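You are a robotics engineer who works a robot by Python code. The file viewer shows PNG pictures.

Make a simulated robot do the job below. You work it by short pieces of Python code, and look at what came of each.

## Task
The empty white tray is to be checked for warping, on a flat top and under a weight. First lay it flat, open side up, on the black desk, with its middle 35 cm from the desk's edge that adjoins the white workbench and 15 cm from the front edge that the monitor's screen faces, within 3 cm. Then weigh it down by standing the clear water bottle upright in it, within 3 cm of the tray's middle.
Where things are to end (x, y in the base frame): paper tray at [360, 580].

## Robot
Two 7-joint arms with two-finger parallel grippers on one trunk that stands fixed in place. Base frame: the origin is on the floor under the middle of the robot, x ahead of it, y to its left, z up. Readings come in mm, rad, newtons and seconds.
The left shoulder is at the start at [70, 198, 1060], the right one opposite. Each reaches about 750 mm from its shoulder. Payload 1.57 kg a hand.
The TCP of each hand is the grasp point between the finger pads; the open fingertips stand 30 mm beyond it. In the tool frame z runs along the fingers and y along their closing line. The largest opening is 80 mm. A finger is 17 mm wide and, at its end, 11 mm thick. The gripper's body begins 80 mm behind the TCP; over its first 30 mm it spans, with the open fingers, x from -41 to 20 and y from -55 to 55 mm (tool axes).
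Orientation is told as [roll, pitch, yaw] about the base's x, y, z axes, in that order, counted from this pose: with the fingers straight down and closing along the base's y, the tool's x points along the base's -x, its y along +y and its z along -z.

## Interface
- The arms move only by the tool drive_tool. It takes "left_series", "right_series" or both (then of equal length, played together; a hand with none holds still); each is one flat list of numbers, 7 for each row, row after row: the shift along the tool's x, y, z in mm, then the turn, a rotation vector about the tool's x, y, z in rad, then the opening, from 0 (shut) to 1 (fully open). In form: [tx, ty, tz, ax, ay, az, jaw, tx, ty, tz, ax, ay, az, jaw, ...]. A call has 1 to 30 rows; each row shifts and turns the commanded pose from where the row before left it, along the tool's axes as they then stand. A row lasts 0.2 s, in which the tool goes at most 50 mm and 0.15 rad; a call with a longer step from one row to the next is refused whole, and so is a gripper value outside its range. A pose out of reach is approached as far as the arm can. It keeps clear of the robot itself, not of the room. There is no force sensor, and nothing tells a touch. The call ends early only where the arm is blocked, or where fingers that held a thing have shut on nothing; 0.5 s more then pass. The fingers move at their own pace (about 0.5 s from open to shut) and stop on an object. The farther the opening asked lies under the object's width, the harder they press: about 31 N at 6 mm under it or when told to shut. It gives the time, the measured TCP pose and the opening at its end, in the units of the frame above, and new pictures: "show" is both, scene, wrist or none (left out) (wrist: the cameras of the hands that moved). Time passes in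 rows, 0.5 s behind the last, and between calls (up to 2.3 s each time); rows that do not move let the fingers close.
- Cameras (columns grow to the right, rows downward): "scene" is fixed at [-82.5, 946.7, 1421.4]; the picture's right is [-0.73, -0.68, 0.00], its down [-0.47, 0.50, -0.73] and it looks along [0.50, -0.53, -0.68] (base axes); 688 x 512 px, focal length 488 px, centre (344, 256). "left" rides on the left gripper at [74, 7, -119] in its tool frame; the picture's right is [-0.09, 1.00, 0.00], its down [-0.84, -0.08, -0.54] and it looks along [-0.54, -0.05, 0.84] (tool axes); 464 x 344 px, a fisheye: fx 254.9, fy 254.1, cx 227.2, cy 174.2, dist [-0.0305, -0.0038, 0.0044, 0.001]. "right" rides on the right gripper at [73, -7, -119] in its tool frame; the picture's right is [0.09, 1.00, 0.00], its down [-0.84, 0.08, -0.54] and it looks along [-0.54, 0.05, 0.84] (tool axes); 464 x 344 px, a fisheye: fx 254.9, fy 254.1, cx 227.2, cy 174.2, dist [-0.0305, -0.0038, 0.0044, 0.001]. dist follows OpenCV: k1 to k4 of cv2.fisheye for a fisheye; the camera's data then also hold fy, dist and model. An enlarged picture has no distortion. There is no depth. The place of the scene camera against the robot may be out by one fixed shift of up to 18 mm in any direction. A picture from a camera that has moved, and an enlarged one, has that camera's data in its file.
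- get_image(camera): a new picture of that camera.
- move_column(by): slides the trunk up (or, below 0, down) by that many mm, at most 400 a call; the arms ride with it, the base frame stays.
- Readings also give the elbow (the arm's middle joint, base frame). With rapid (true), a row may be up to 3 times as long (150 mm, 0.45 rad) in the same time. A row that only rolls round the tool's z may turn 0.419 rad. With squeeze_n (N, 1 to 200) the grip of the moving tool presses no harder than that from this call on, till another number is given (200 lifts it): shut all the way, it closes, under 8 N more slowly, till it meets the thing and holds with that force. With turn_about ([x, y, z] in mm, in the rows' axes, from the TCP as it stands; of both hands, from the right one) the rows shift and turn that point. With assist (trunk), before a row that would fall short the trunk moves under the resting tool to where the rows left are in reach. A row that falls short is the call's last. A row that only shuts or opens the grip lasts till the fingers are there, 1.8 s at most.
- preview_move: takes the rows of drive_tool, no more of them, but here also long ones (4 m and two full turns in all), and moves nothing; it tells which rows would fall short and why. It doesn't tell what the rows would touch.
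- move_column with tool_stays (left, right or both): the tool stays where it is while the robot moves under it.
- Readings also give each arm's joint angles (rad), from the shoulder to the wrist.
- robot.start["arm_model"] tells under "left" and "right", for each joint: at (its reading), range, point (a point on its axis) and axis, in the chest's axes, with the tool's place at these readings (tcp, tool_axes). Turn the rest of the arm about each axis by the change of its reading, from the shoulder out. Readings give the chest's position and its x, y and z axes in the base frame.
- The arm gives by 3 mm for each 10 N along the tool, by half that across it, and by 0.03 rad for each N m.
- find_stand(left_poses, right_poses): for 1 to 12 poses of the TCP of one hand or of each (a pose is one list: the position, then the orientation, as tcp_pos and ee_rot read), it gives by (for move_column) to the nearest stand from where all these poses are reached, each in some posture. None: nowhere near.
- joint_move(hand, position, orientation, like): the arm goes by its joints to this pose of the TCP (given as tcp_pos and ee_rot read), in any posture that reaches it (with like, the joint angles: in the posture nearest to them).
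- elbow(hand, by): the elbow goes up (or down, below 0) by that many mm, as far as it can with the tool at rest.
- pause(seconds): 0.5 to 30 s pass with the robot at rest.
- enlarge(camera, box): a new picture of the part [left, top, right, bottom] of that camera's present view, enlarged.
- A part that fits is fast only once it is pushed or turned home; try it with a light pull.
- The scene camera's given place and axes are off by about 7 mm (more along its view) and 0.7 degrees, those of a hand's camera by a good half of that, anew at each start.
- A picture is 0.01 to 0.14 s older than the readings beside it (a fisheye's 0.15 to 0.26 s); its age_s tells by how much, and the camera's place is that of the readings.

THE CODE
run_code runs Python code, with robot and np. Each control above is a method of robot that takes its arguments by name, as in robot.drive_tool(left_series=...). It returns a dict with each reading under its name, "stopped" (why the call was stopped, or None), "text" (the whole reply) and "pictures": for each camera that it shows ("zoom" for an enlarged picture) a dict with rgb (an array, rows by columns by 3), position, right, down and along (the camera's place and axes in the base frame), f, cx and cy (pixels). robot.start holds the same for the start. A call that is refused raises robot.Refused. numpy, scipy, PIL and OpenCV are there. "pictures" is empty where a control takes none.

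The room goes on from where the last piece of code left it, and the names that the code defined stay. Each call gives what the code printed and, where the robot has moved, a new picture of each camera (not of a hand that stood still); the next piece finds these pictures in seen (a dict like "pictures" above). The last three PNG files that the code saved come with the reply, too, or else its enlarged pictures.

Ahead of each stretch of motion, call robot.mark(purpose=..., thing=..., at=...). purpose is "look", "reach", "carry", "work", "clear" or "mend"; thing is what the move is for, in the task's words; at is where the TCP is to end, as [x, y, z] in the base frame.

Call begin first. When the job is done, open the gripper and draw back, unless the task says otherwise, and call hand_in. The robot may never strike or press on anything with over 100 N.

Request:
begin()

```text
The code runs in /workdir/runs/start0.
t: 0.0
left_tcp_pos: [352.4, 411.6, 972.4]
left_ee_rot: [-0.003, 0.002, 0.001]
left_opening: 79.8
left_joint angles: [0.539, 1.869, -0.246, 2.051, 1.944, -1.717, 0.394]
left_elbow: [59.6, 437.6, 1131.6]
right_tcp_pos: [429.8, 16.8, 1050.7]
right_ee_rot: [-0.003, 0.001, -0.001]
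right_opening: 79.8
right_joint angles: [1.827, 0.213, -1.18, 1.539, 1.833, -2.011, 1.435]
right_elbow: [309.0, -225.9, 1132.3]
trunk travel left (down, up): [-634.0, 306.0]
chest position: [2.6, 1.5, 1060.0]
chest axes: [[1.0, 0.0, -0.0022], [0.0, 1.0, -0.0014], [0.0022, 0.0014, 1.0]]
at 0 s; pictures: scene, right, left
```

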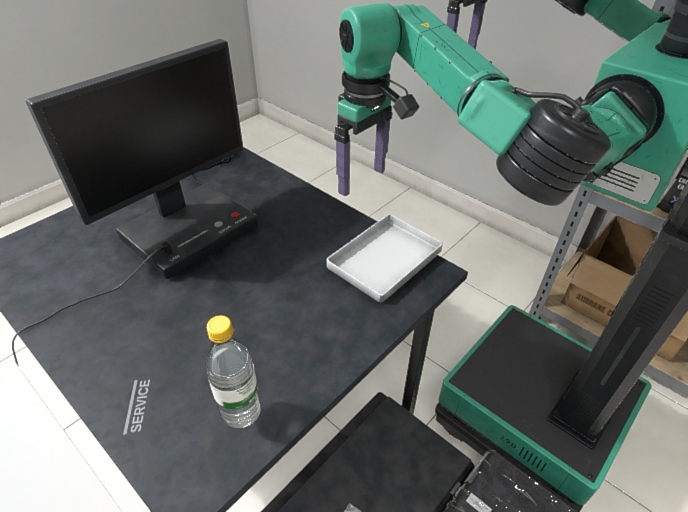

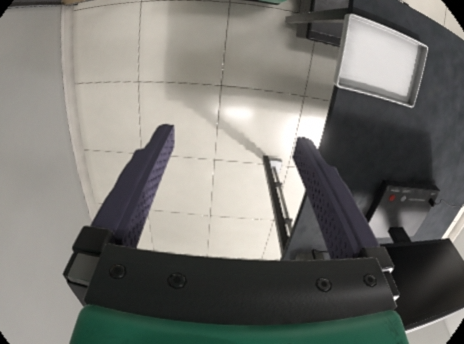

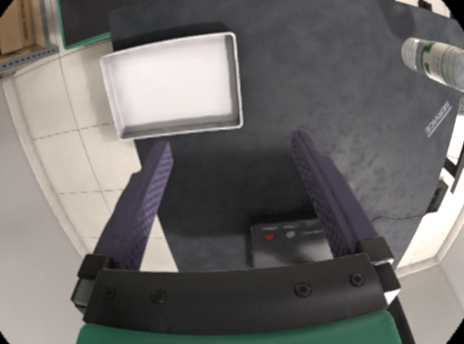

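```python
s=robot.start
print(s.keys())
for k,v in s.items():
    if k not in('pictures','text'): print(k,v)
for c,p in s['pictures'].items():
    print(c,{k:v for k,v in p.items() if k!='rgb'})
z1=robot.enlarge(camera='scene',box=[310,190,480,320])
z2=robot.enlarge(camera='scene',box=[150,300,330,440])
z3=robot.enlarge(camera='left',box=[80,10,260,160])
for z in (z1,z2,z3):
    print(z['text'],{k:(v if k!='rgb' else v.shape) for k,v in z['pictures']['zoom'].items()})
```

```text
dict_keys(['stopped', 'text', 't', 'left_tcp_pos', 'left_ee_rot', 'left_opening', 'left_joint angles', 'left_elbow', 'right_tcp_pos', 'right_ee_rot', 'right_opening', 'right_joint angles', 'right_elbow', 'trunk travel left (down, up)', 'chest position', 'chest axes', 'pictures', 'arm_model'])
stopped None
t 0.0
left_tcp_pos [352.4, 411.6, 972.4]
left_ee_rot [-0.003, 0.002, 0.001]
left_opening 79.8
left_joint angles [0.539, 1.869, -0.246, 2.051, 1.944, -1.717, 0.394]
left_elbow [59.6, 437.6, 1131.6]
right_tcp_pos [429.8, 16.8, 1050.7]
right_ee_rot [-0.003, 0.001, -0.001]
right_opening 79.8
right_joint angles [1.827, 0.213, -1.18, 1.539, 1.833, -2.011, 1.435]
right_elbow [309.0, -225.9, 1132.3]
trunk travel left (down, up) [-634.0, 306.0]
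chest position [2.6, 1.5, 1060.0]
chest axes [[1.0, 0.0, -0.0022], [0.0, 1.0, -0.0014], [0.0022, 0.0014, 1.0]]
arm_model {'left': {'at': [0.53861, 1.86942, -0.24609, 2.05076, 1.94499, -1.71758, 0.39427], 'range': [[-1.15192, 2.96706], [-0.40143, 2.56563], [-2.56563, 2.56563], [0.03491, 2.51327], [-2.86234, 2.86234], [-2.00713, 2.00713], [-3.00197, 3.00197]], 'point': [[67.7, 132.0, 0.6], [67.7, 196.9, 0.7], [56.3, 268.5, 19.7], [56.3, 437.5, 72.4], [148.1, 427.5, 96.1], [347.3, 407.3, 125.1], [347.4, 407.4, 70.1]], 'axis': [[0.0, -1.0, -0.0014], [0.8573, -0.0007, 0.5147], [0.1515, -0.9554, -0.2536], [0.2683, 0.2867, -0.9197], [-0.9138, 0.3779, -0.1488], [-0.3819, -0.9242, -0.0021], [-0.0032, -0.0009, 1.0]], 'slides': [False, False, False, False, False, False, False], 'tcp': [347.9, 407.5, -84.9], 'tool_axes': [[-1.0, -0.0024, -0.0032], [-0.0024, 1.0, 0.0009], [0.0032, 0.0009, -1.0]]}, 'right': {'at': [1.82701, 0.21276, -1.17932, 1.53938, 1.8319, -2.01044, 1.43484], 'range': [[-1.15192, 2.96706], [-0.40143, 2.56563], [-2.56563, 2.56563], [0.03491, 2.51327], [-2.86234, 2.86234], [-2.00713, 2.00713], [-3.00197, 3.00197]], 'point': [[67.7, -135.0, 0.3], [67.7, -199.8, 0.2], [138.5, -215.7, 18.9], [306.3, -227.6, 74.2], [343.5, -152.5, 119.8], [423.9, 13.4, 202.9], [424.0, 13.5, 147.9]], 'axis': [[0.0, -1.0, -0.0014], [0.2556, 0.0014, -0.9668], [0.945, -0.2115, 0.2495], [-0.3141, -0.3741, 0.8726], [0.1209, 0.8958, 0.4276], [0.9908, -0.1352, 0.003], [0.0032, 0.0018, -1.0]], 'slides': [False, False, False, False, False, False, False], 'tcp': [424.5, 13.8, -7.1], 'tool_axes': [[-1.0, -0.0005, -0.0032], [-0.0005, 1.0, 0.0018], [0.0032, 0.0018, -1.0]]}}
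scene {'position': array([ -82.5,  946.7, 1421.4]), 'right': array([-0.7314, -0.682 ,  0.    ]), 'down': array([-0.4659,  0.4996, -0.7303]), 'along': array([ 0.498 , -0.5341, -0.6832]), 'f': 488.5, 'cx': 344.0, 'cy': 256.0, 'age_s': 0.026}
right {'position': array([ 357.2,   10.4, 1168.7]), 'right': array([-0.0925,  0.9957, -0.0012]), 'down': array([0.8374, 0.0783, 0.5409]), 'along': array([ 0.5387,  0.049 , -0.841 ]), 'f': 254.9, 'cx': 227.2, 'cy': 174.2, 'fy': 254.1, 'dist': array([-0.0305, -0.0038,  0.0044,  0.001 ]), 'model': 'fisheye', 'age_s': 0.209}
left {'position': array([ 278. ,  416.5, 1090.5]), 'right': array([ 0.0904,  0.9959, -0.0016]), 'down': array([ 0.837 , -0.0752,  0.542 ]), 'along': array([ 0.5396, -0.0504, -0.8404]), 'f': 254.9, 'cx': 227.2, 'cy': 174.2, 'fy': 254.1, 'dist': array([-0.0305, -0.0038,  0.0044,  0.001 ]), 'model': 'fisheye', 'age_s': 0.193}
3.94 times; it has an f, cx and cy of its own {'position': array([ -82.5,  946.7, 1421.4]), 'right': array([-0.7314, -0.682 ,  0.    ]), 'down': array([-0.4659,  0.4996, -0.7303]), 'along': array([ 0.498 , -0.5341, -0.6832]), 'f': 1923.9, 'cx': 143.1, 'cy': 259.9, 'age_s': 0.026, 'rgb': (512, 688, 3)}
3.66 times; it has an f, cx and cy of its own {'position': array([ -82.5,  946.7, 1421.4]), 'right': array([-0.7314, -0.682 ,  0.    ]), 'down': array([-0.4659,  0.4996, -0.7303]), 'along': array([ 0.498 , -0.5341, -0.6832]), 'f': 1786.5, 'cx': 724.3, 'cy': -160.9, 'age_s': 0.026, 'rgb': (512, 688, 3)}
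1.87 times; it has an f, cx and cy of its own {'position': array([ 278. ,  416.5, 1090.5]), 'right': array([ 0.0904,  0.9959, -0.0016]), 'down': array([ 0.837 , -0.0752,  0.542 ]), 'along': array([ 0.5396, -0.0504, -0.8404]), 'f': 476.7, 'cx': 390.4, 'cy': 463.7, 'age_s': 0.193, 'rgb': (464, 464, 3)}
at 0 s; pictures: 002_zoom.png, 003_zoom.png, 004_zoom.png
```

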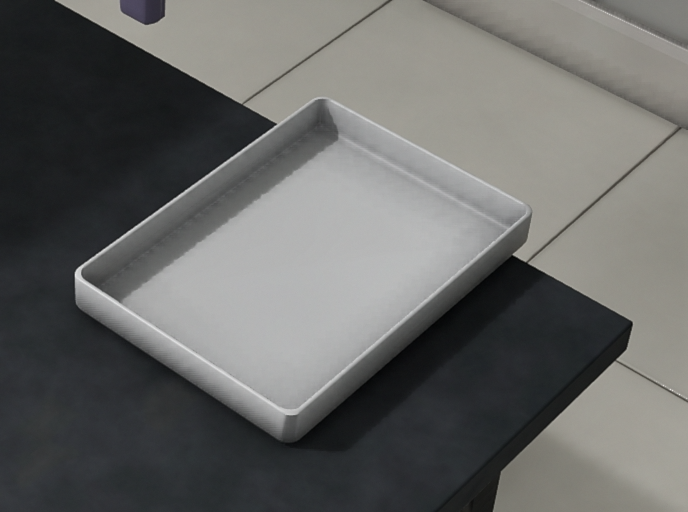

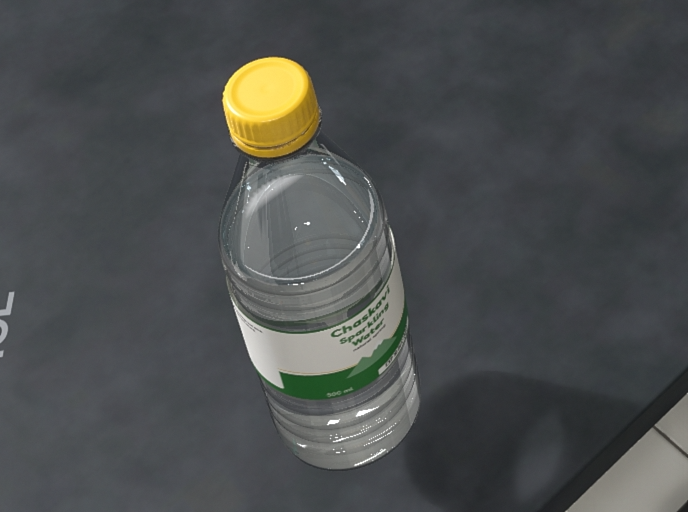

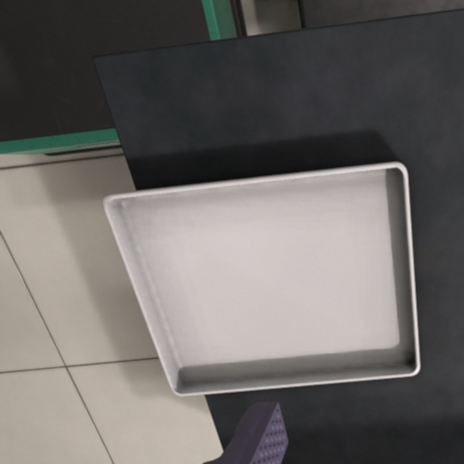

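```python
import cv2
from PIL import Image
from scipy.spatial.transform import Rotation as Rot
def ray(p,u,v):
    if p.get('model')=='fisheye':
        K=np.array([[p['f'],0,p['cx']],[0,p['fy'],p['cy']],[0,0,1.]])
        x,y=cv2.fisheye.undistortPoints(np.array([[[u,v]]],float),K,np.array(p['dist'],float))[0,0]
    else:
        x=(u-p['cx'])/p['f'];y=(v-p['cy'])/p.get('fy',p['f'])
    d=x*np.array(p['right'])+y*np.array(p['down'])+np.array(p['along'])
    return np.array(p['position'],float),d/np.linalg.norm(d)
def proj(p,X):
    d=np.array(X,float)-p['position']
    c=np.array([d@p['right'],d@p['down'],d@p['along']])
    if p.get('model')=='fisheye':
        K=np.array([[p['f'],0,p['cx']],[0,p['fy'],p['cy']],[0,0,1.]])
        return cv2.fisheye.distortPoints(np.array([[c[:2]/c[2]]]),K,np.array(p['dist'],float))[0,0]
    return np.array([p['cx']+p['f']*c[0]/c[2],p['cy']+p['f']*c[1]/c[2]])
def tri(*rs):
    A=np.zeros((3,3));b=np.zeros(3)
    for o,d in rs:
        M=np.eye(3)-np.outer(d,d);A+=M;b+=M@o
    X=np.linalg.solve(A,b)
    return X,[round(float(np.linalg.norm(np.cross(X-o,d))),1) for o,d in rs]
def onz(r,z):
    o,d=r;return o+d*(z-o[2])/d[2]
np.set_printoptions(precision=3,suppress=True)
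Z1,Z2,Z3=[z['pictures']['zoom'] for z in (z1,z2,z3)]
pairs={'near-right':((530,207),(106,199)),'far-right':((322,98),(177,394)),'far-left':((76,272),(418,374)),'near-left':((291,413),(404,165)),'deskcorner':((632,320),(94,57))}
for k,(a,b) in pairs.items(): print(k,tri(ray(Z1,*a),ray(Z3,*b)))
Z4=robot.enlarge(camera='right',box=[320,0,440,120])['pictures']['zoom']
Z5=robot.enlarge(camera='left',box=[374,10,464,110])['pictures']['zoom']
Z6=robot.enlarge(camera='scene',box=[0,280,310,512])['pictures']['zoom']
```

```text
near-right (array([288.354, 236.627, 740.174]), [6.1, 6.1])
far-right (array([433.121, 230.032, 728.893]), [8.2, 8.2])
far-left (array([438.896, 428.309, 719.821]), [8.6, 8.6])
near-left (array([290.298, 429.042, 725.822]), [8.3, 8.3])
deskcorner (array([214.473, 245.058, 711.494]), [5.5, 5.5])
at 0 s; pictures: 005_zoom.png, 006_zoom.png, 007_zoom.png
```

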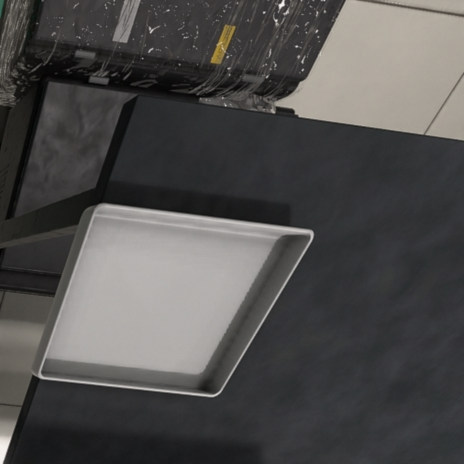

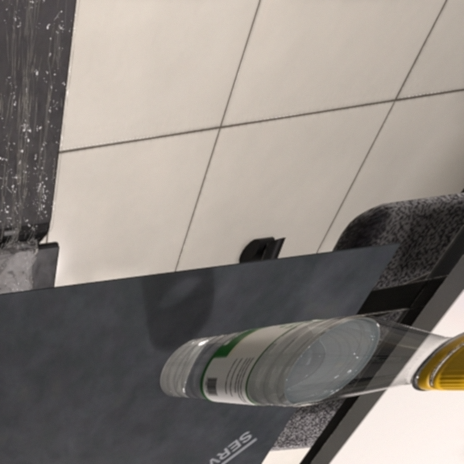

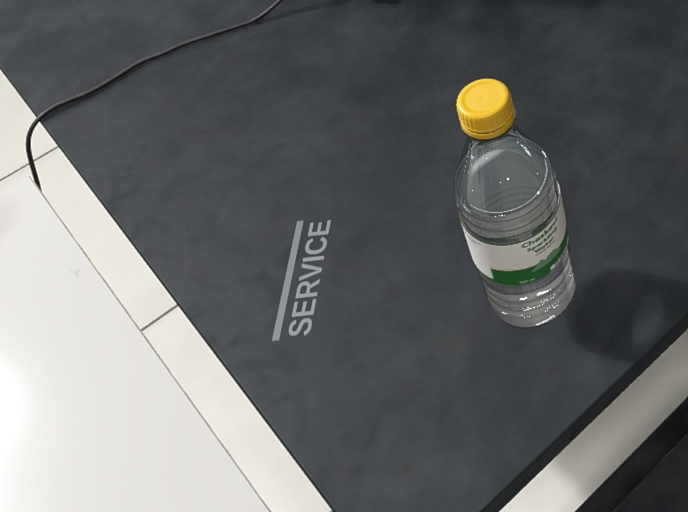

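```python
r4={'near-right':(94,206),'far-right':(34,375),'far-left':(216,395),'near-left':(312,232),'deskcorner':(137,95)}
for k,(a,b) in pairs.items(): print(k,tri(ray(Z4,*r4[k]),ray(Z3,*b)),tri(ray(Z4,*r4[k]),ray(Z1,*a)))
def up(p,name,box=None,k=2):
    im=Image.fromarray(p['rgb'].astype(np.uint8))
    if box: im=im.crop(box)
    im.resize((im.width*k,im.height*k),Image.BICUBIC).save(name)
up(Z1,'a.png');up(Z3,'b.png');up(Z4,'c.png')
```

```text
near-right (array([283.673, 222.19 , 723.349]), [1.1, 1.1]) (array([290.864, 224.859, 725.789]), [8.8, 8.8])
far-right (array([427.937, 220.818, 720.272]), [1.8, 1.8]) (array([435.471, 225.098, 720.328]), [10.0, 10.0])
far-left (array([427.08 , 424.693, 727.143]), [0.2, 0.2]) (array([435.031, 432.894, 724.551]), [8.4, 8.4])
near-left (array([283.068, 424.151, 727.678]), [0.4, 0.4]) (array([289.332, 431.236, 725.09 ]), [8.2, 8.2])
deskcorner (array([208.35 , 236.177, 703.365]), [1.0, 1.0]) (array([213.898, 239.248, 703.275]), [7.3, 7.3])
at 0 s; pictures: a.png, b.png, c.png
```

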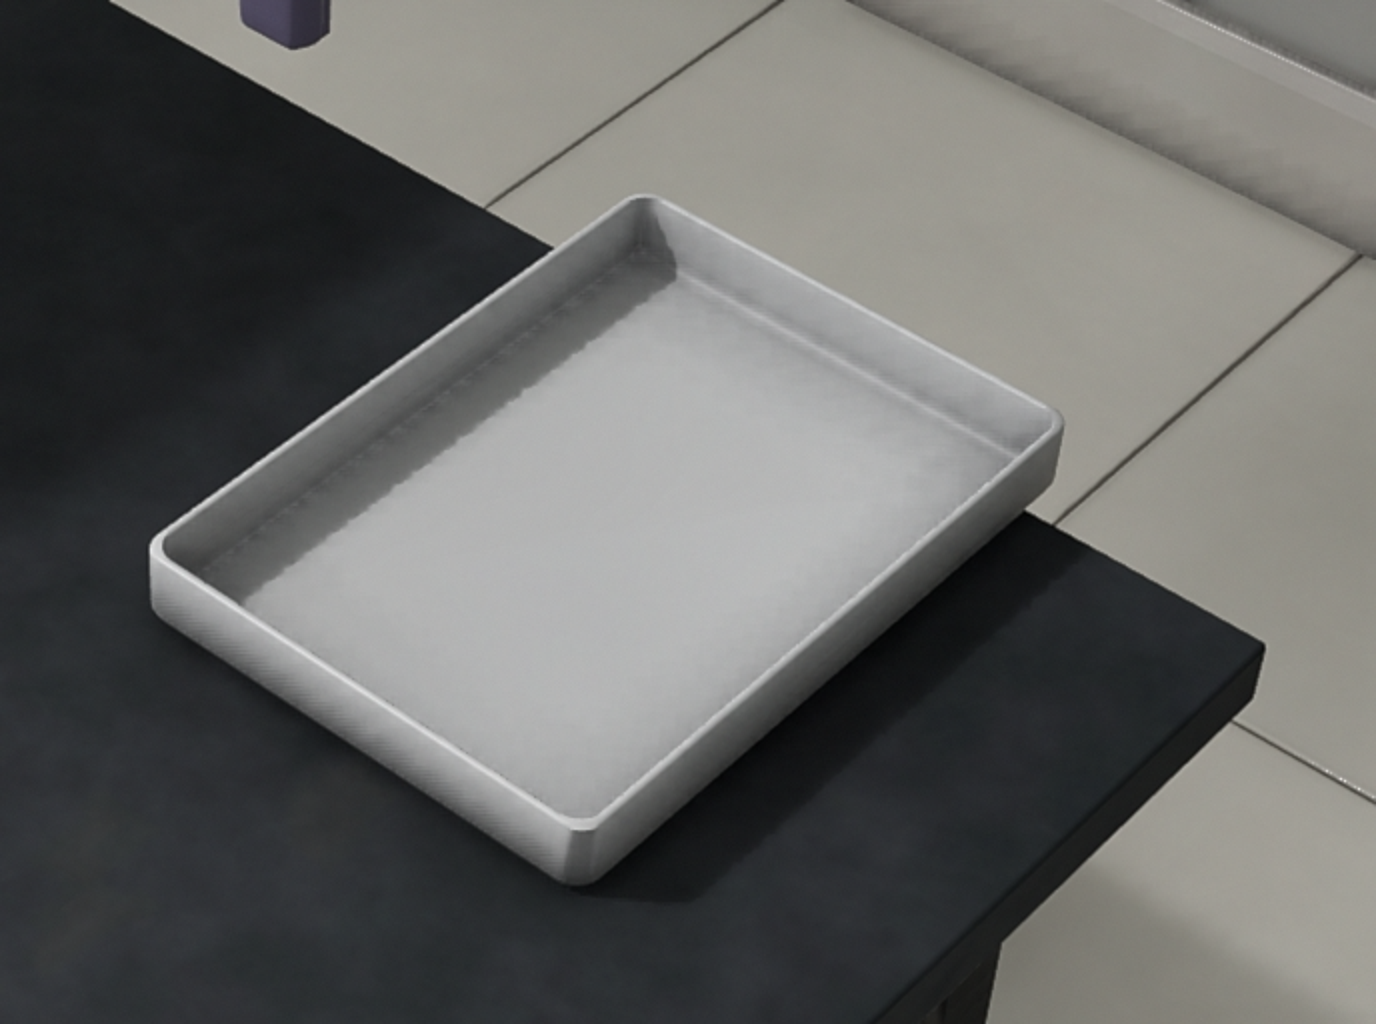

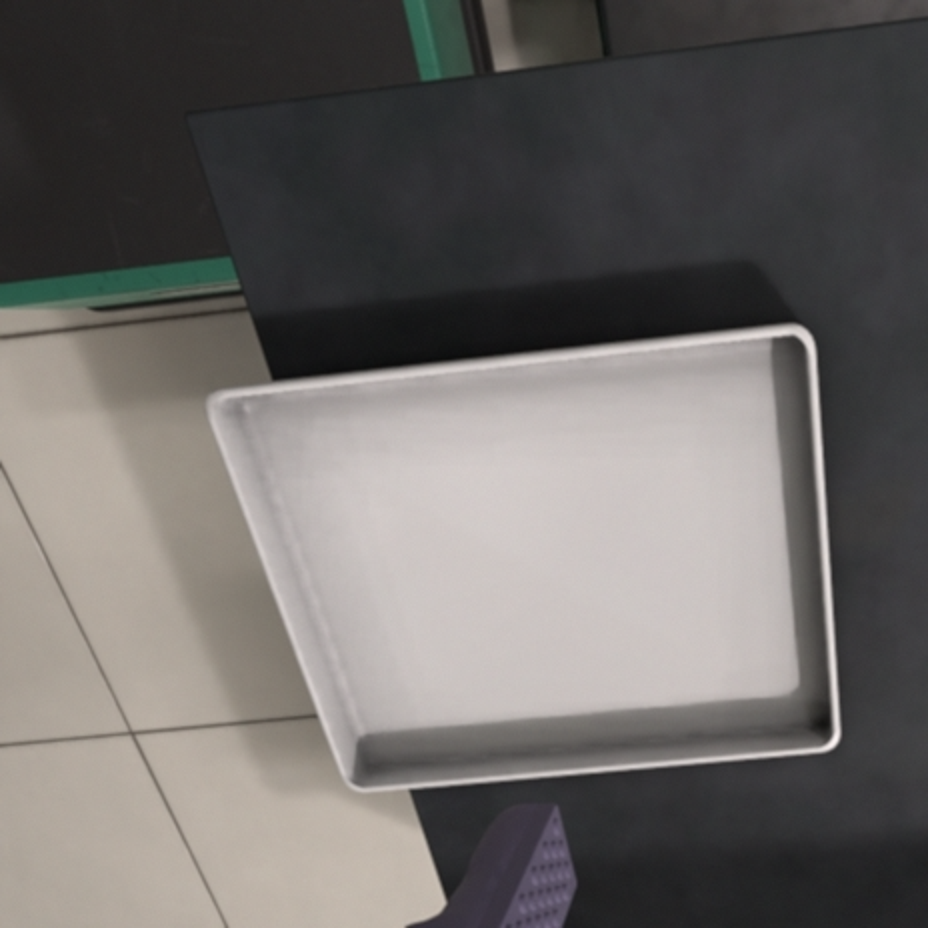

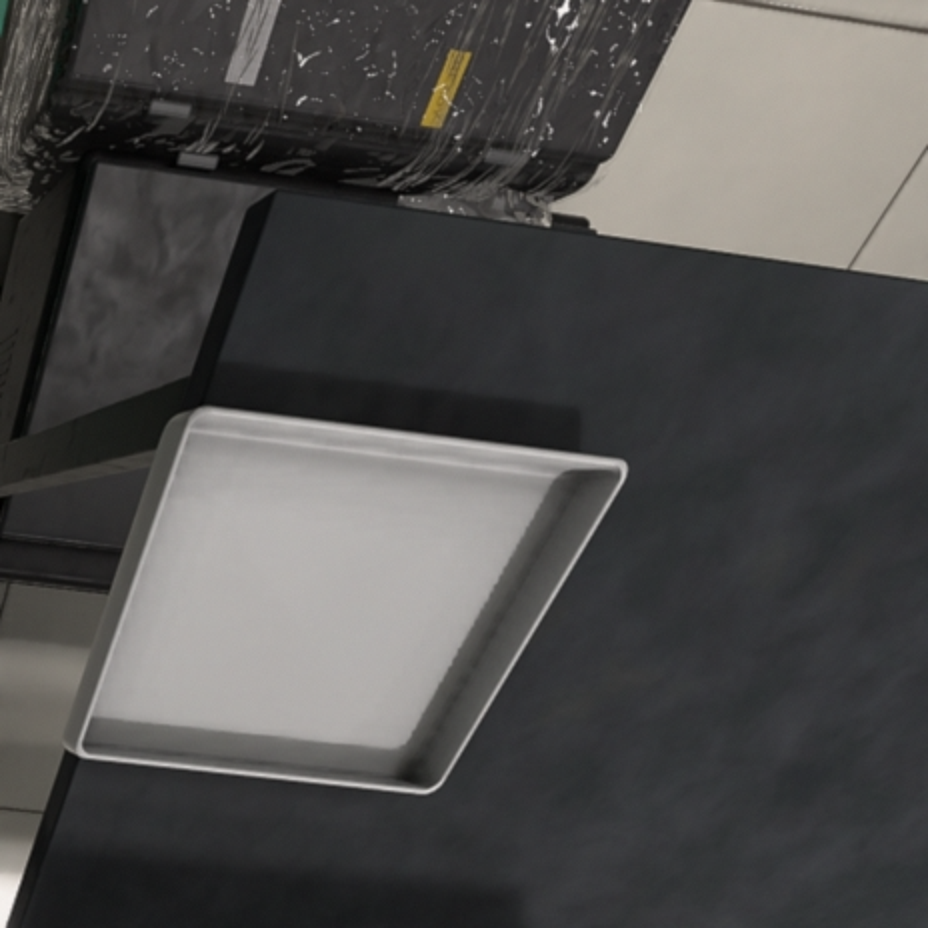

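```python
Z7=robot.enlarge(camera='scene',box=[310,110,430,200])['pictures']['zoom']
Z8=robot.enlarge(camera='left',box=[130,110,340,230])['pictures']['zoom']
Z9=robot.enlarge(camera='left',box=[404,85,464,150])['pictures']['zoom']
up(Z7,'a.png');up(Z8,'b.png');up(Z9,'c.png')
```

```text
at 0 s; pictures: a.png, b.png, c.png
```

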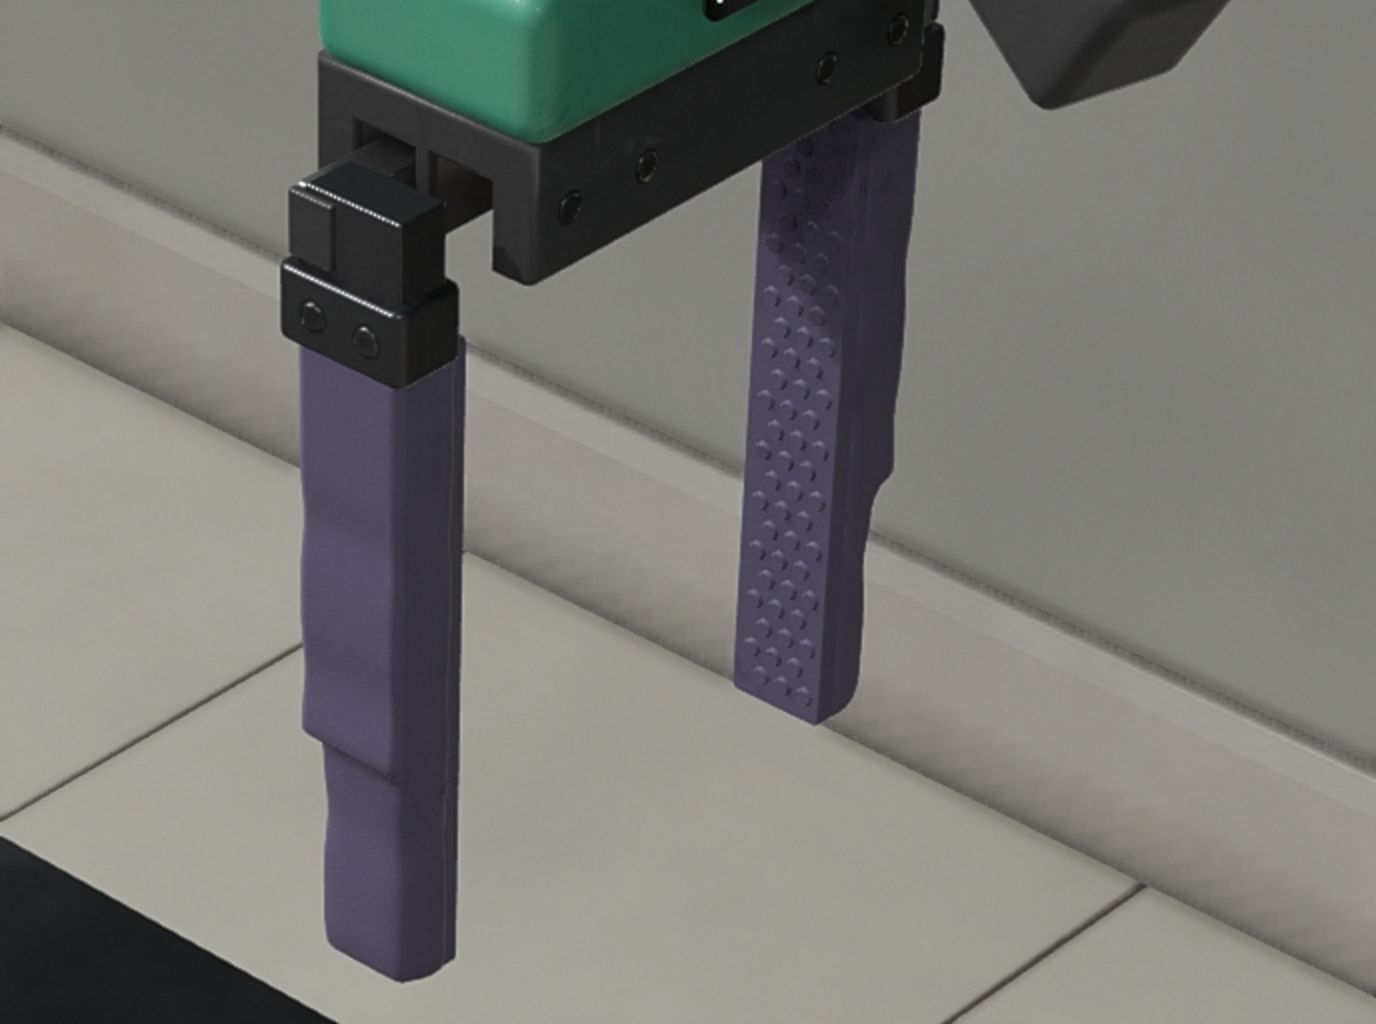

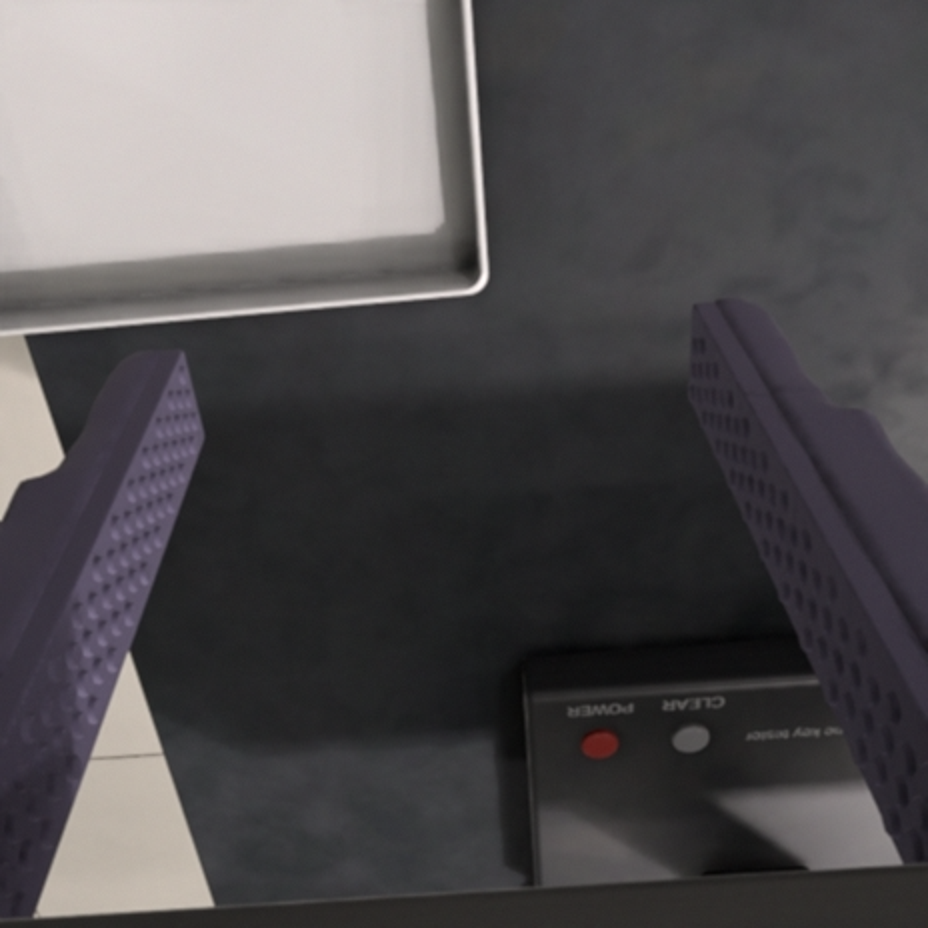

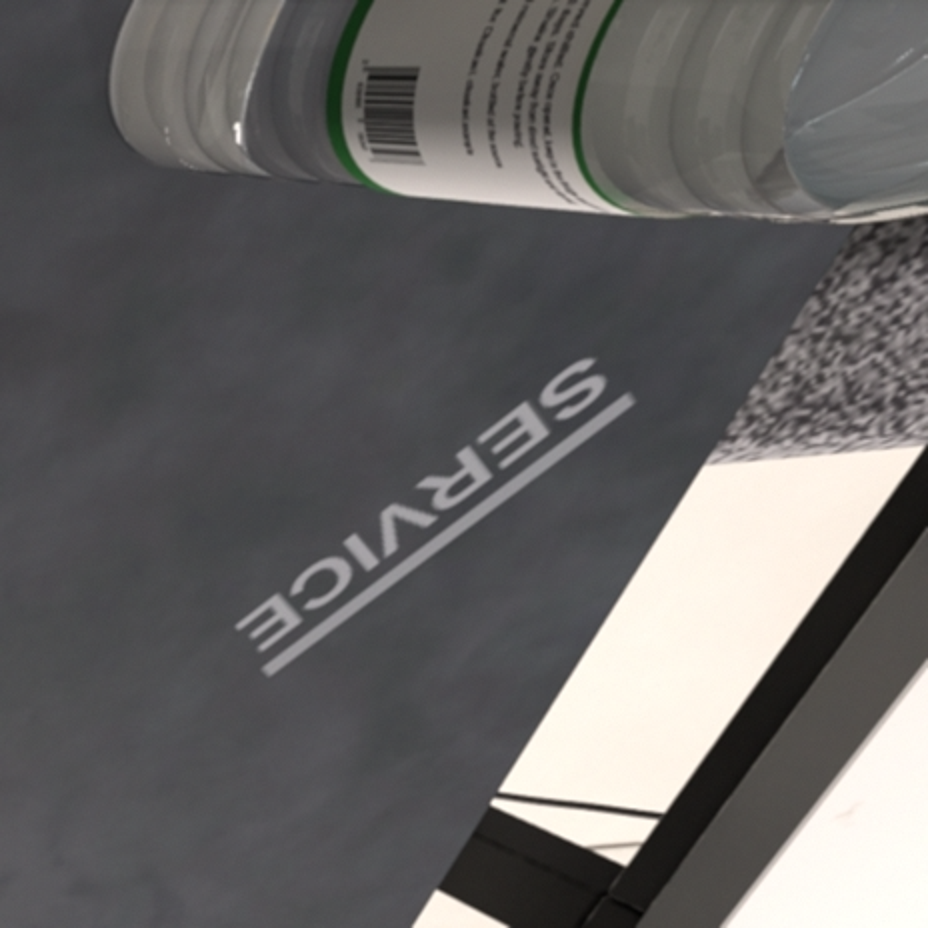

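```python
Z10=robot.enlarge(camera='scene',box=[150,190,270,280])['pictures']['zoom']
Z11=robot.enlarge(camera='left',box=[245,200,325,280])['pictures']['zoom']
Z12=robot.enlarge(camera='right',box=[372,165,448,241])['pictures']['zoom']
up(Z10,'a.png');up(Z11,'b.png');up(Z12,'c.png')
```

```text
at 0 s; pictures: a.png, b.png, c.png
```

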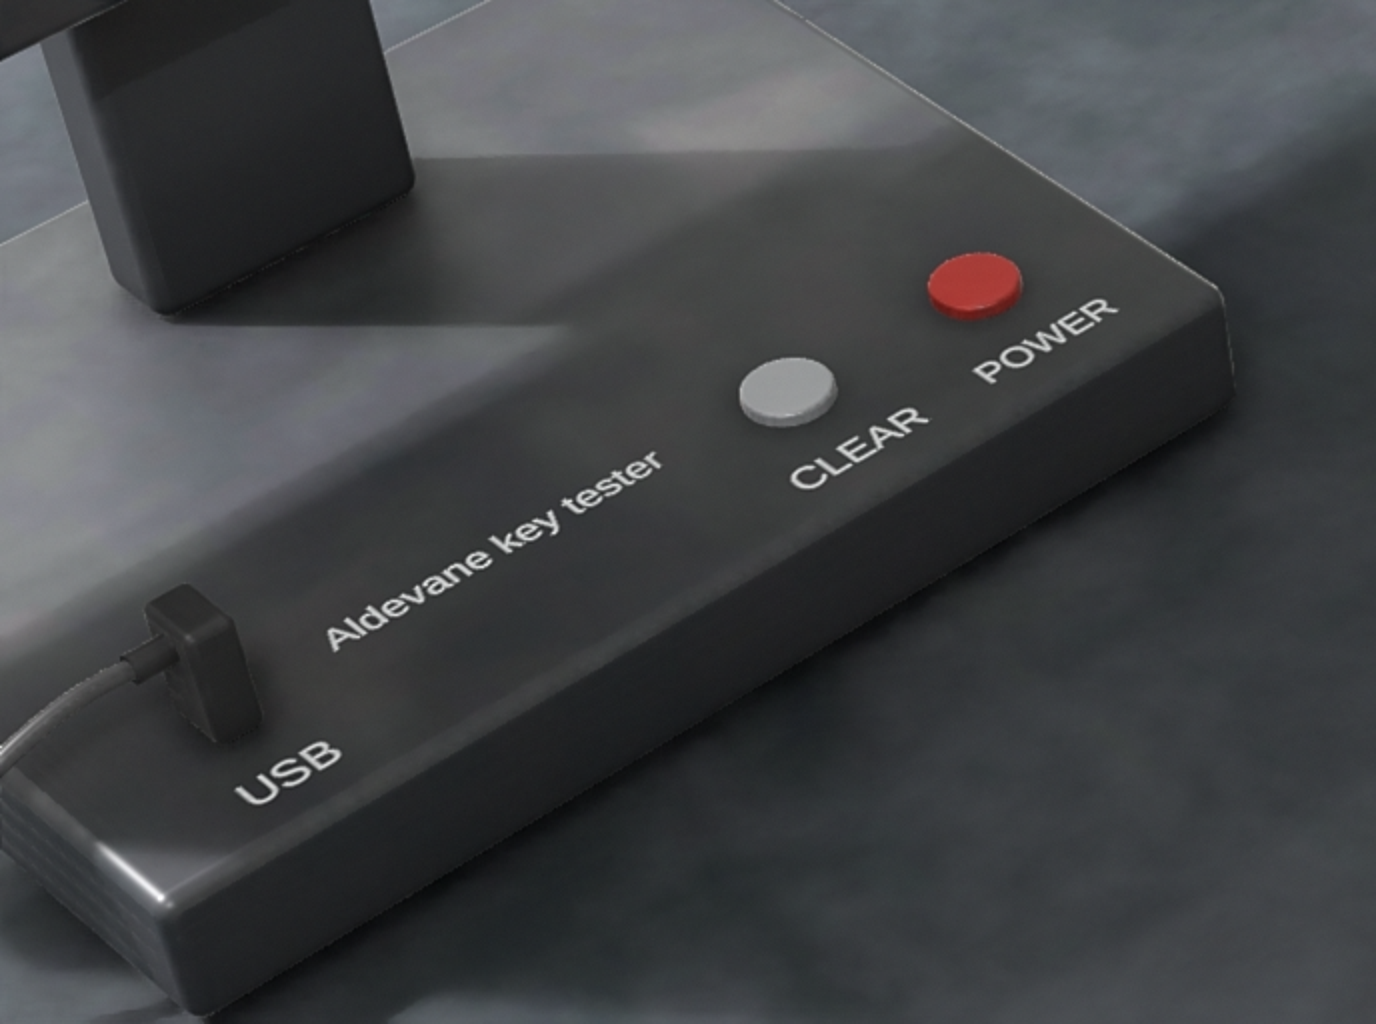

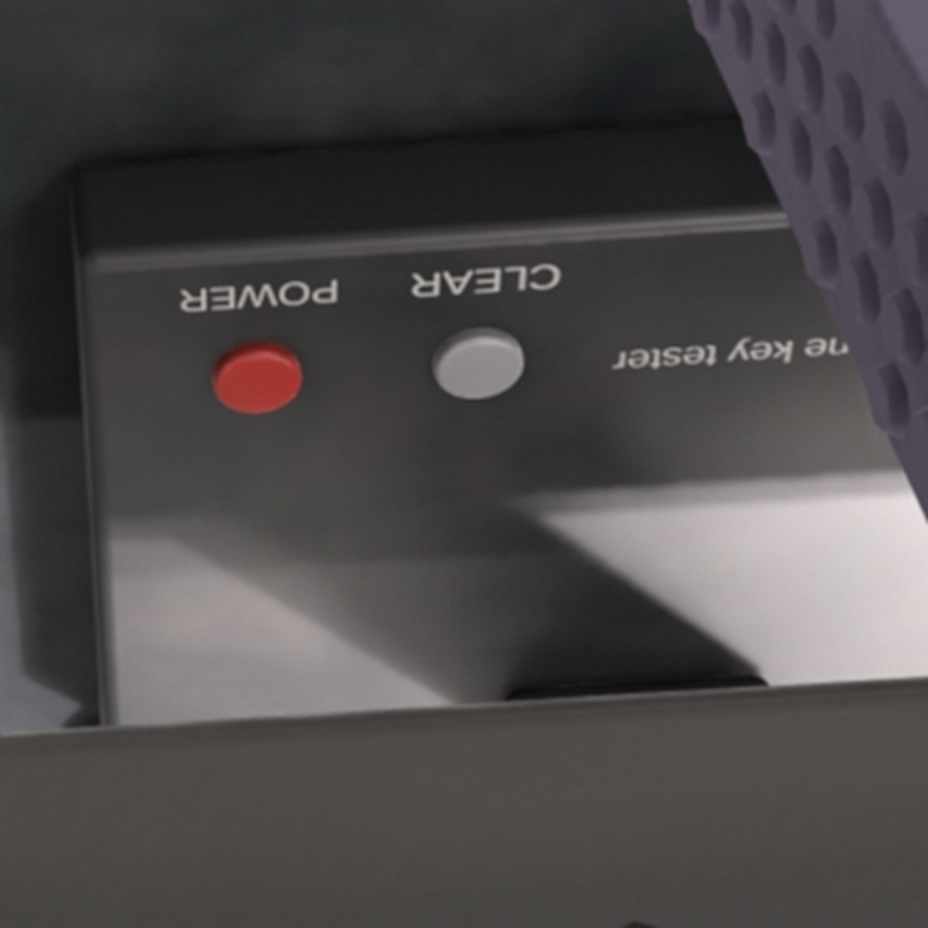

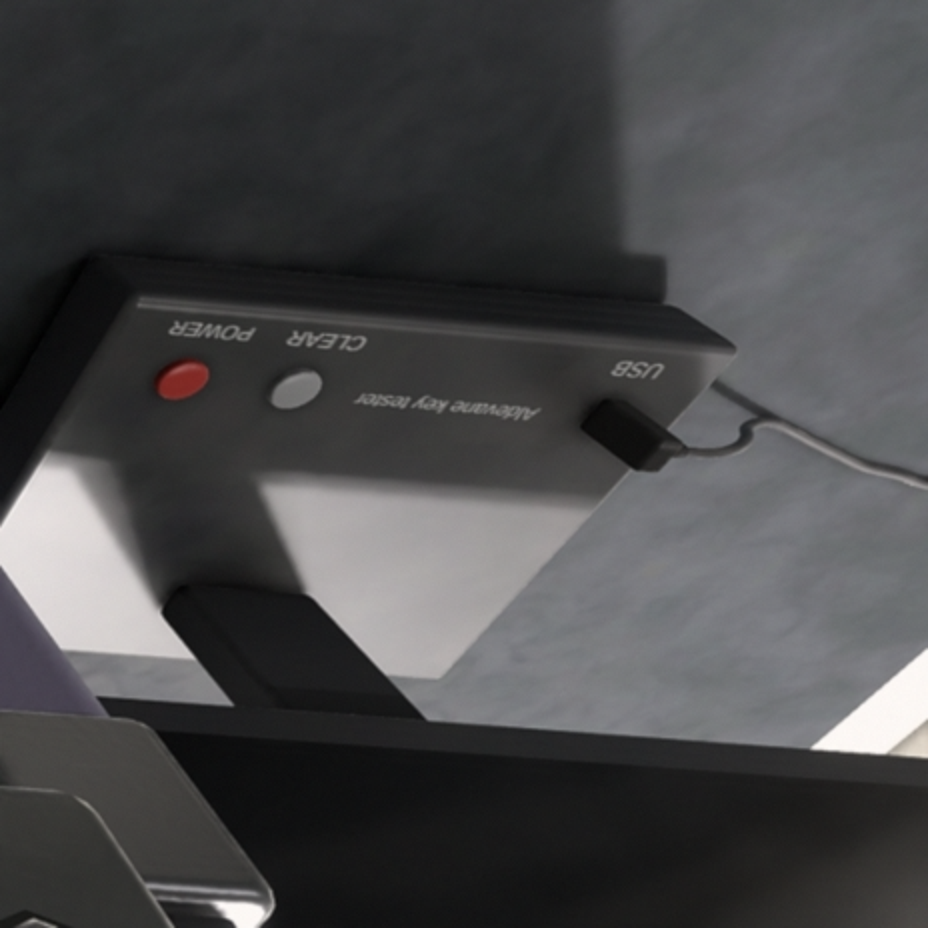

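```python
from scipy.optimize import least_squares
R0=np.diag([-1.,1,-1])
def Rtool(rpy): return Rot.from_euler('xyz',rpy).as_matrix()@R0
def rpy_of(R): return Rot.from_matrix(R@R0.T).as_euler('xyz')
def h(u,v): return (u/2,v/2)   # from 2x picture
def corr(p,e):
    B=np.array([p['right'],p['down'],p['along']]).T
    q=dict(p);q['position']=np.array(p['position'])+B@e[:3]
    B2=B@Rot.from_rotvec(e[3:6]).as_matrix()
    q['right'],q['down'],q['along']=B2.T
    return q
obs=[]
def O(n,c,p,uv,sg=1.0): obs.append((n,c,p,np.array(uv,float),sg))
for n,a,b,c in [('NR',(1059,420),(214,399),(197,411)),('FR',(643,197),(354,786),(82,752)),('FL',(156,547),(833,746),(435,790)),('NL',(583,824),(807,333),(624,464)),('DC',(1265,645),(187,114),(275,191))]:
    O(n,'scene',Z1,h(*a),1.5);O(n,'left',Z3,h(*b));O(n,'right',Z4,h(*c))
for n,a,b,c in [('red',(975,282),(258,381),(184,381)),('grey',(787,387),(479,367),(298,390))]:
    O(n,'scene',Z10,h(*a));O(n,'left',Z11,h(*b));O(n,'right',Z12,h(*c))
O('S1','scene',Z6,(276,340.5));O('S1','left',Z9,h(631,397))
O('S2','scene',Z6,(300.5,220.5));O('S2','left',Z9,h(266,673))
Rl=Rtool(s['left_ee_rot']);Pl=np.array(s['left_tcp_pos'])
known={'f1':Pl+Rl@[8.5,-40,30],'f2':Pl+Rl@[-8.5,-40,30],'f3':Pl+Rl@[8.5,40,30],'f4':Pl+Rl@[-8.5,40,30]}
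O('f1','scene',Z7,h(817,724),4);O('f2','scene',Z7,h(735,685),4);O('f3','scene',Z7,h(456,957),4)
O('f1','left',Z8,h(183,351),3);O('f2','left',Z8,h(205,436),3);O('f3','left',Z8,h(695,305),3);O('f4','left',Z8,h(689,392),3)
def BA(groups):
    names=sorted({o[0] for o in obs if o[0] not in known})
    X0=np.array([tri(*[ray(o[2],*o[3]) for o in obs if o[0]==n])[0] for n in names])
    cams=['scene','left','right']
    def unpack(x):
        E={c:x[6*i:6*i+6] for i,c in enumerate(cams)}
        P=dict(zip(names,x[18:].reshape(-1,3)));P.update(known);return E,P
    def f(x):
        E,P=unpack(x);r=[]
        for n,c,p,uv,sg in obs: r+=list((proj(corr(p,E[c]),P[n])-uv)/sg)
        r+=list(E['scene'][:3]/11)+list(E['scene'][3:]/0.009)
        for c in cams[1:]: r+=list(E[c][:3]/3)+list(E[c][3:]/0.005)
        for g in groups:
            zz=np.array([P[n][2] for n in g]);r+=list((zz-zz.mean())/0.5)
        return np.array(r)
    sol=least_squares(f,np.r_[np.zeros(18),X0.ravel()],x_scale='jac')
    E,P=unpack(sol.x)
    C=np.linalg.inv(sol.jac.T@sol.jac);sd=np.sqrt(np.diag(C))[18:].reshape(-1,3)
    print('cost',sol.cost);print(E)
    for n,d in zip(names,sd): print(n,P[n].round(1),d.round(1))
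    print([(o[0],o[1],r.round(1)) for o,r in zip(obs,sol.fun[:2*len(obs)].reshape(-1,2)) if np.abs(r).max()>1.5])
    return E,P
E,P=BA([['NR','FR','FL','NL'],['DC','S1','S2']])
zd=P['DC'][2]
c6=corr(Z6,E['scene']);c5=corr(Z5,E['left']);c2=corr(Z2,E['scene'])
print('left edge',onz(ray(c6,332,511),zd),onz(ray(c6,0,70),zd),'corner',onz(ray(c5,400,243),zd))
print('bottle cap ring',tri(ray(c2,275,118),ray(c5,440,364)))
for z in (880,890,900,910,920): print(onz(ray(c2,268,89),z))
print('base',onz(ray(c2,347,410),zd),onz(ray(c5,185,369),zd))
up(Z2,'a.png');up(Z5,'b.png')
```

```text
cost 6.812052238499424
{'scene': array([10.654,  4.899, 14.846,  0.001,  0.007, -0.002]), 'left': array([-0.565, -0.036, -0.93 , -0.001, -0.   ,  0.002]), 'right': array([-1.434,  0.507,  1.419,  0.001, -0.003, -0.001])}
DC [208.  234.4 700.3] [1.3 1.5 2.4]
FL [427.4 423.4 724.1] [1.5 0.9 2.3]
FR [426.9 222.8 724.1] [1.5 1.5 2.3]
NL [284.1 423.3 724.1] [1.1 0.9 2.3]
NR [284.2 222.6 724.1] [1.2 1.5 2.3]
S1 [399.2 894.  700.3] [2.1 3.4 2.5]
S2 [473.2 832.8 700.3] [2.2 3.  2.5]
grey [669.9 511.7 733.2] [2.9 1.5 2.6]
red [670.  466.9 732.9] [2.9 1.4 2.6]
[]
left edge [272.598 927.096 700.26 ] [793.574 929.667 700.26 ] corner [206.213 923.815 700.26 ]
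bottle cap ring (array([302.261, 746.688, 894.786]), [1.1, 1.1])
[327.856 734.826 880.   ]
[320.028 738.6   890.   ]
[312.201 742.373 900.   ]
[304.373 746.147 910.   ]
[296.546 749.921 920.   ]
base [299.688 750.913 700.26 ] [300.454 750.063 700.26 ]
at 0 s; pictures: a.png, b.png
```

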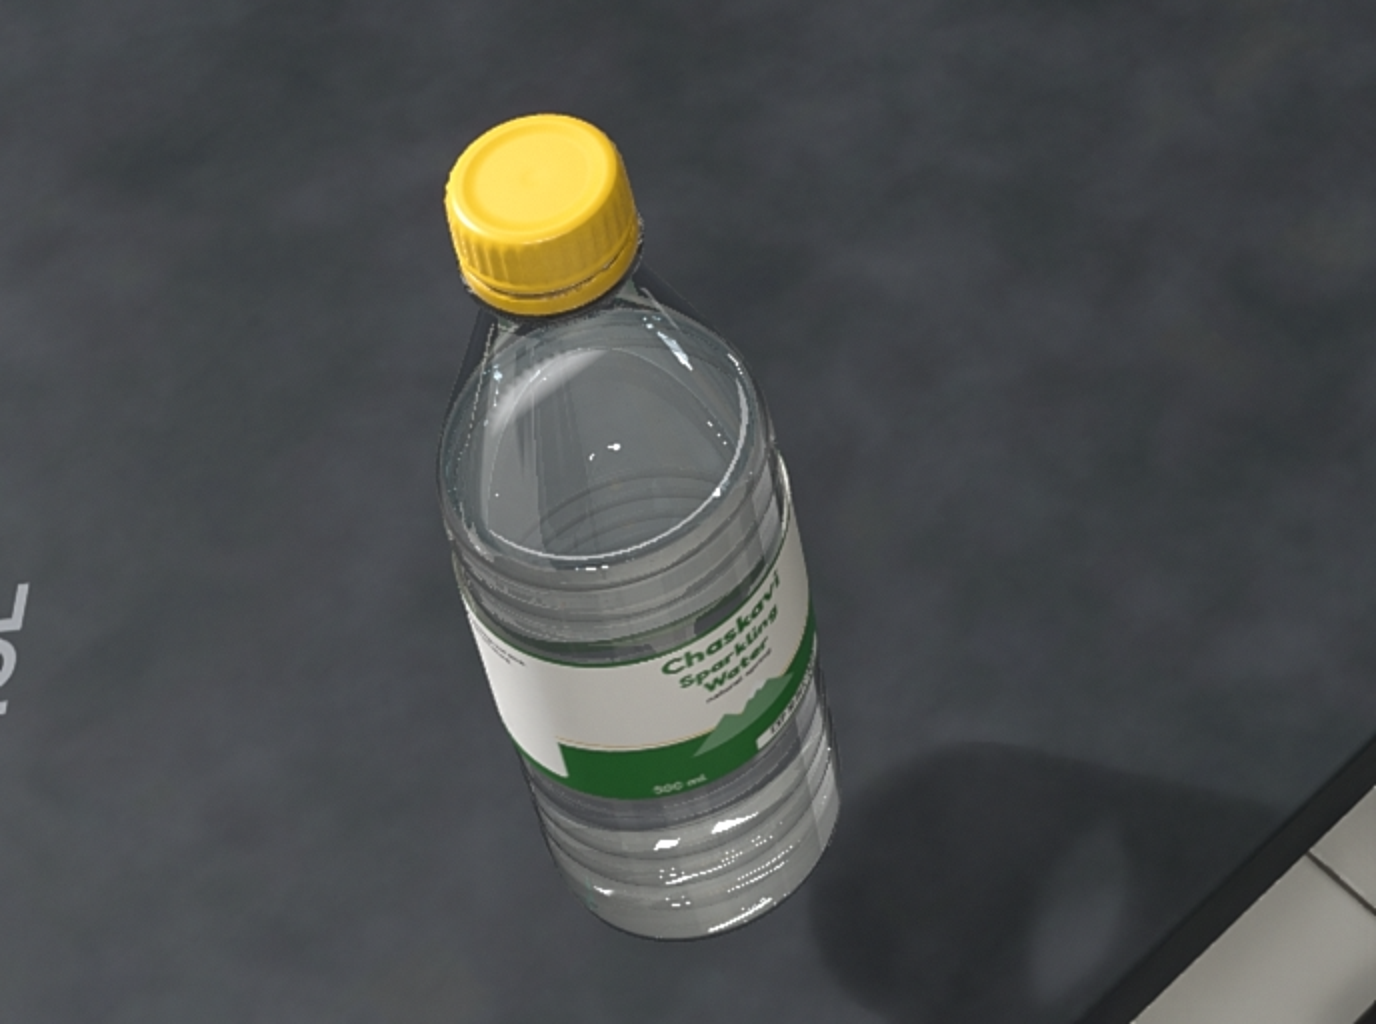

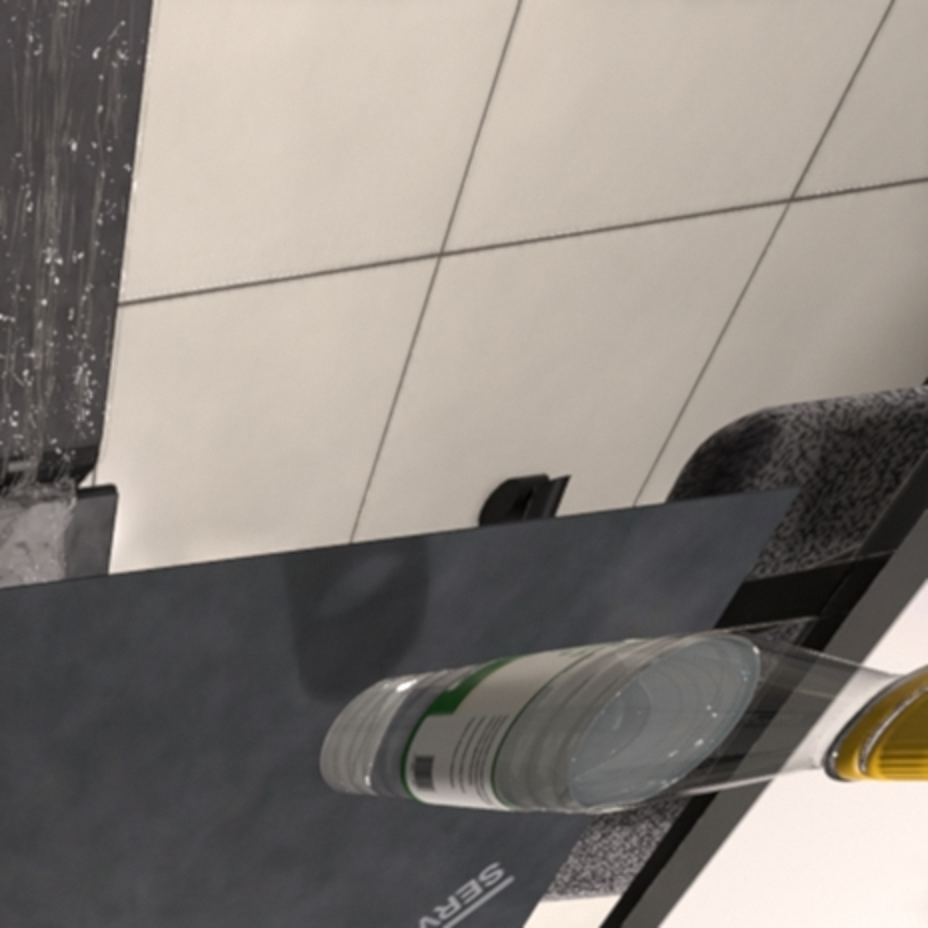

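```python
from scipy.spatial.transform import Slerp
from scipy.special import comb
def bez(pts,t):
    pts=np.array(pts,float);n=len(pts)-1
    return sum(comb(n,i)*((1-t)**(n-i)*t**i)[:,None]*pts[i] for i in range(n+1))
def sm(x): x=np.clip(x,0,1);return x*x*(3-2*x)
def plan(st,ctrl,R1,n,j0,j1,rot=(0,1),jaw=(0,1)):
    p=np.array(st['left_tcp_pos'],float);R=Rtool(st['left_ee_rot'])
    tt=np.linspace(0,1,400);C=bez([p]+list(ctrl),tt)
    L=np.r_[0,np.cumsum(np.linalg.norm(np.diff(C,axis=0),axis=1))]
    u=np.arange(1,n+1)/n
    Ps=np.array([np.interp(sm(u)*L[-1],L,C[:,k]) for k in range(3)]).T
    Rs=Slerp([0,1],Rot.from_matrix([R,R1]))(sm((u-rot[0])/(rot[1]-rot[0]))).as_matrix()
    J=j0+(j1-j0)*np.clip((u-jaw[0])/(jaw[1]-jaw[0]),0,1)
    rows=[]
    for q,S,j in zip(Ps,Rs,J):
        rows.append(np.r_[R.T@(q-p),Rot.from_matrix(R.T@S).as_rotvec(),j]);p,R=q,S
    rows=np.array(rows)
    print('max step',np.linalg.norm(rows[:,:3],axis=1).max().round(1),np.linalg.norm(rows[:,3:6],axis=1).max().round(3))
    plan.P,plan.R=Ps,Rs
    return [float(x) for x in rows.ravel()]
Rg=Rtool([0,0,np.pi/2])
def Rside(az,down): return Rtool([0,-np.radians(90-down),np.radians(az)])
print(Rside(90,30))
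for nm,ps in {'near':[[282,323,738,0,0,1.571],[282,323,790,0,0,1.571],[286,580,738,0,0,1.571]],'far':[[429,323,738,0,0,1.571],[433,580,738,0,0,1.571]],'top':[[300,749,920,0,0,1.571]],'side':[[300,749,810]+list(rpy_of(Rside(90,30))),[360,580,813]+list(rpy_of(Rside(90,30))),[360,480,870]+list(rpy_of(Rside(90,30)))]}.items():
    print(nm,robot.find_stand(left_poses=ps)['text'])
rows=plan(s,[[290,330,920],[282,323,790]],Rg,17,1,0.45)
print(robot.preview_move(left_series=rows+[0,0,26,0,0,0,.45]*2)['text'])
c3=corr(Z3,E['left'])
print([onz(ray(c3,*h(*a)),724.1) for a in [(500,357),(500,369),(600,767),(600,772),(820,550),(829,550),(278,600),(286,600)]])
```

```text
[[-0.    -1.     0.   ]
 [-0.5    0.     0.866]
 [-0.866  0.    -0.5  ]]
near by: -100.0
far by: None
top by: None
side by: -100.0
max step 19.8 0.138
left hand would fall short: row 11, 12, 13, 15 (row 11: joint 2, 4 at its end (1 is at the shoulder); short by 20.0 mm and 0.122 rad; another posture of the arm reaches the last pose; with assist the robot looks for a place from which the rows are in reach)
[array([281.368, 322.007, 724.1  ]), array([284.731, 321.145, 724.1  ]), array([428.012, 326.584, 724.1  ]), array([430.209, 326.15 , 724.1  ]), array([351.49 , 423.149, 724.1  ]), array([351.792, 426.421, 724.1  ]), array([350.521, 219.306, 724.1  ]), array([350.797, 222.298, 724.1  ])]
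at 0 s; pictures: scene
```

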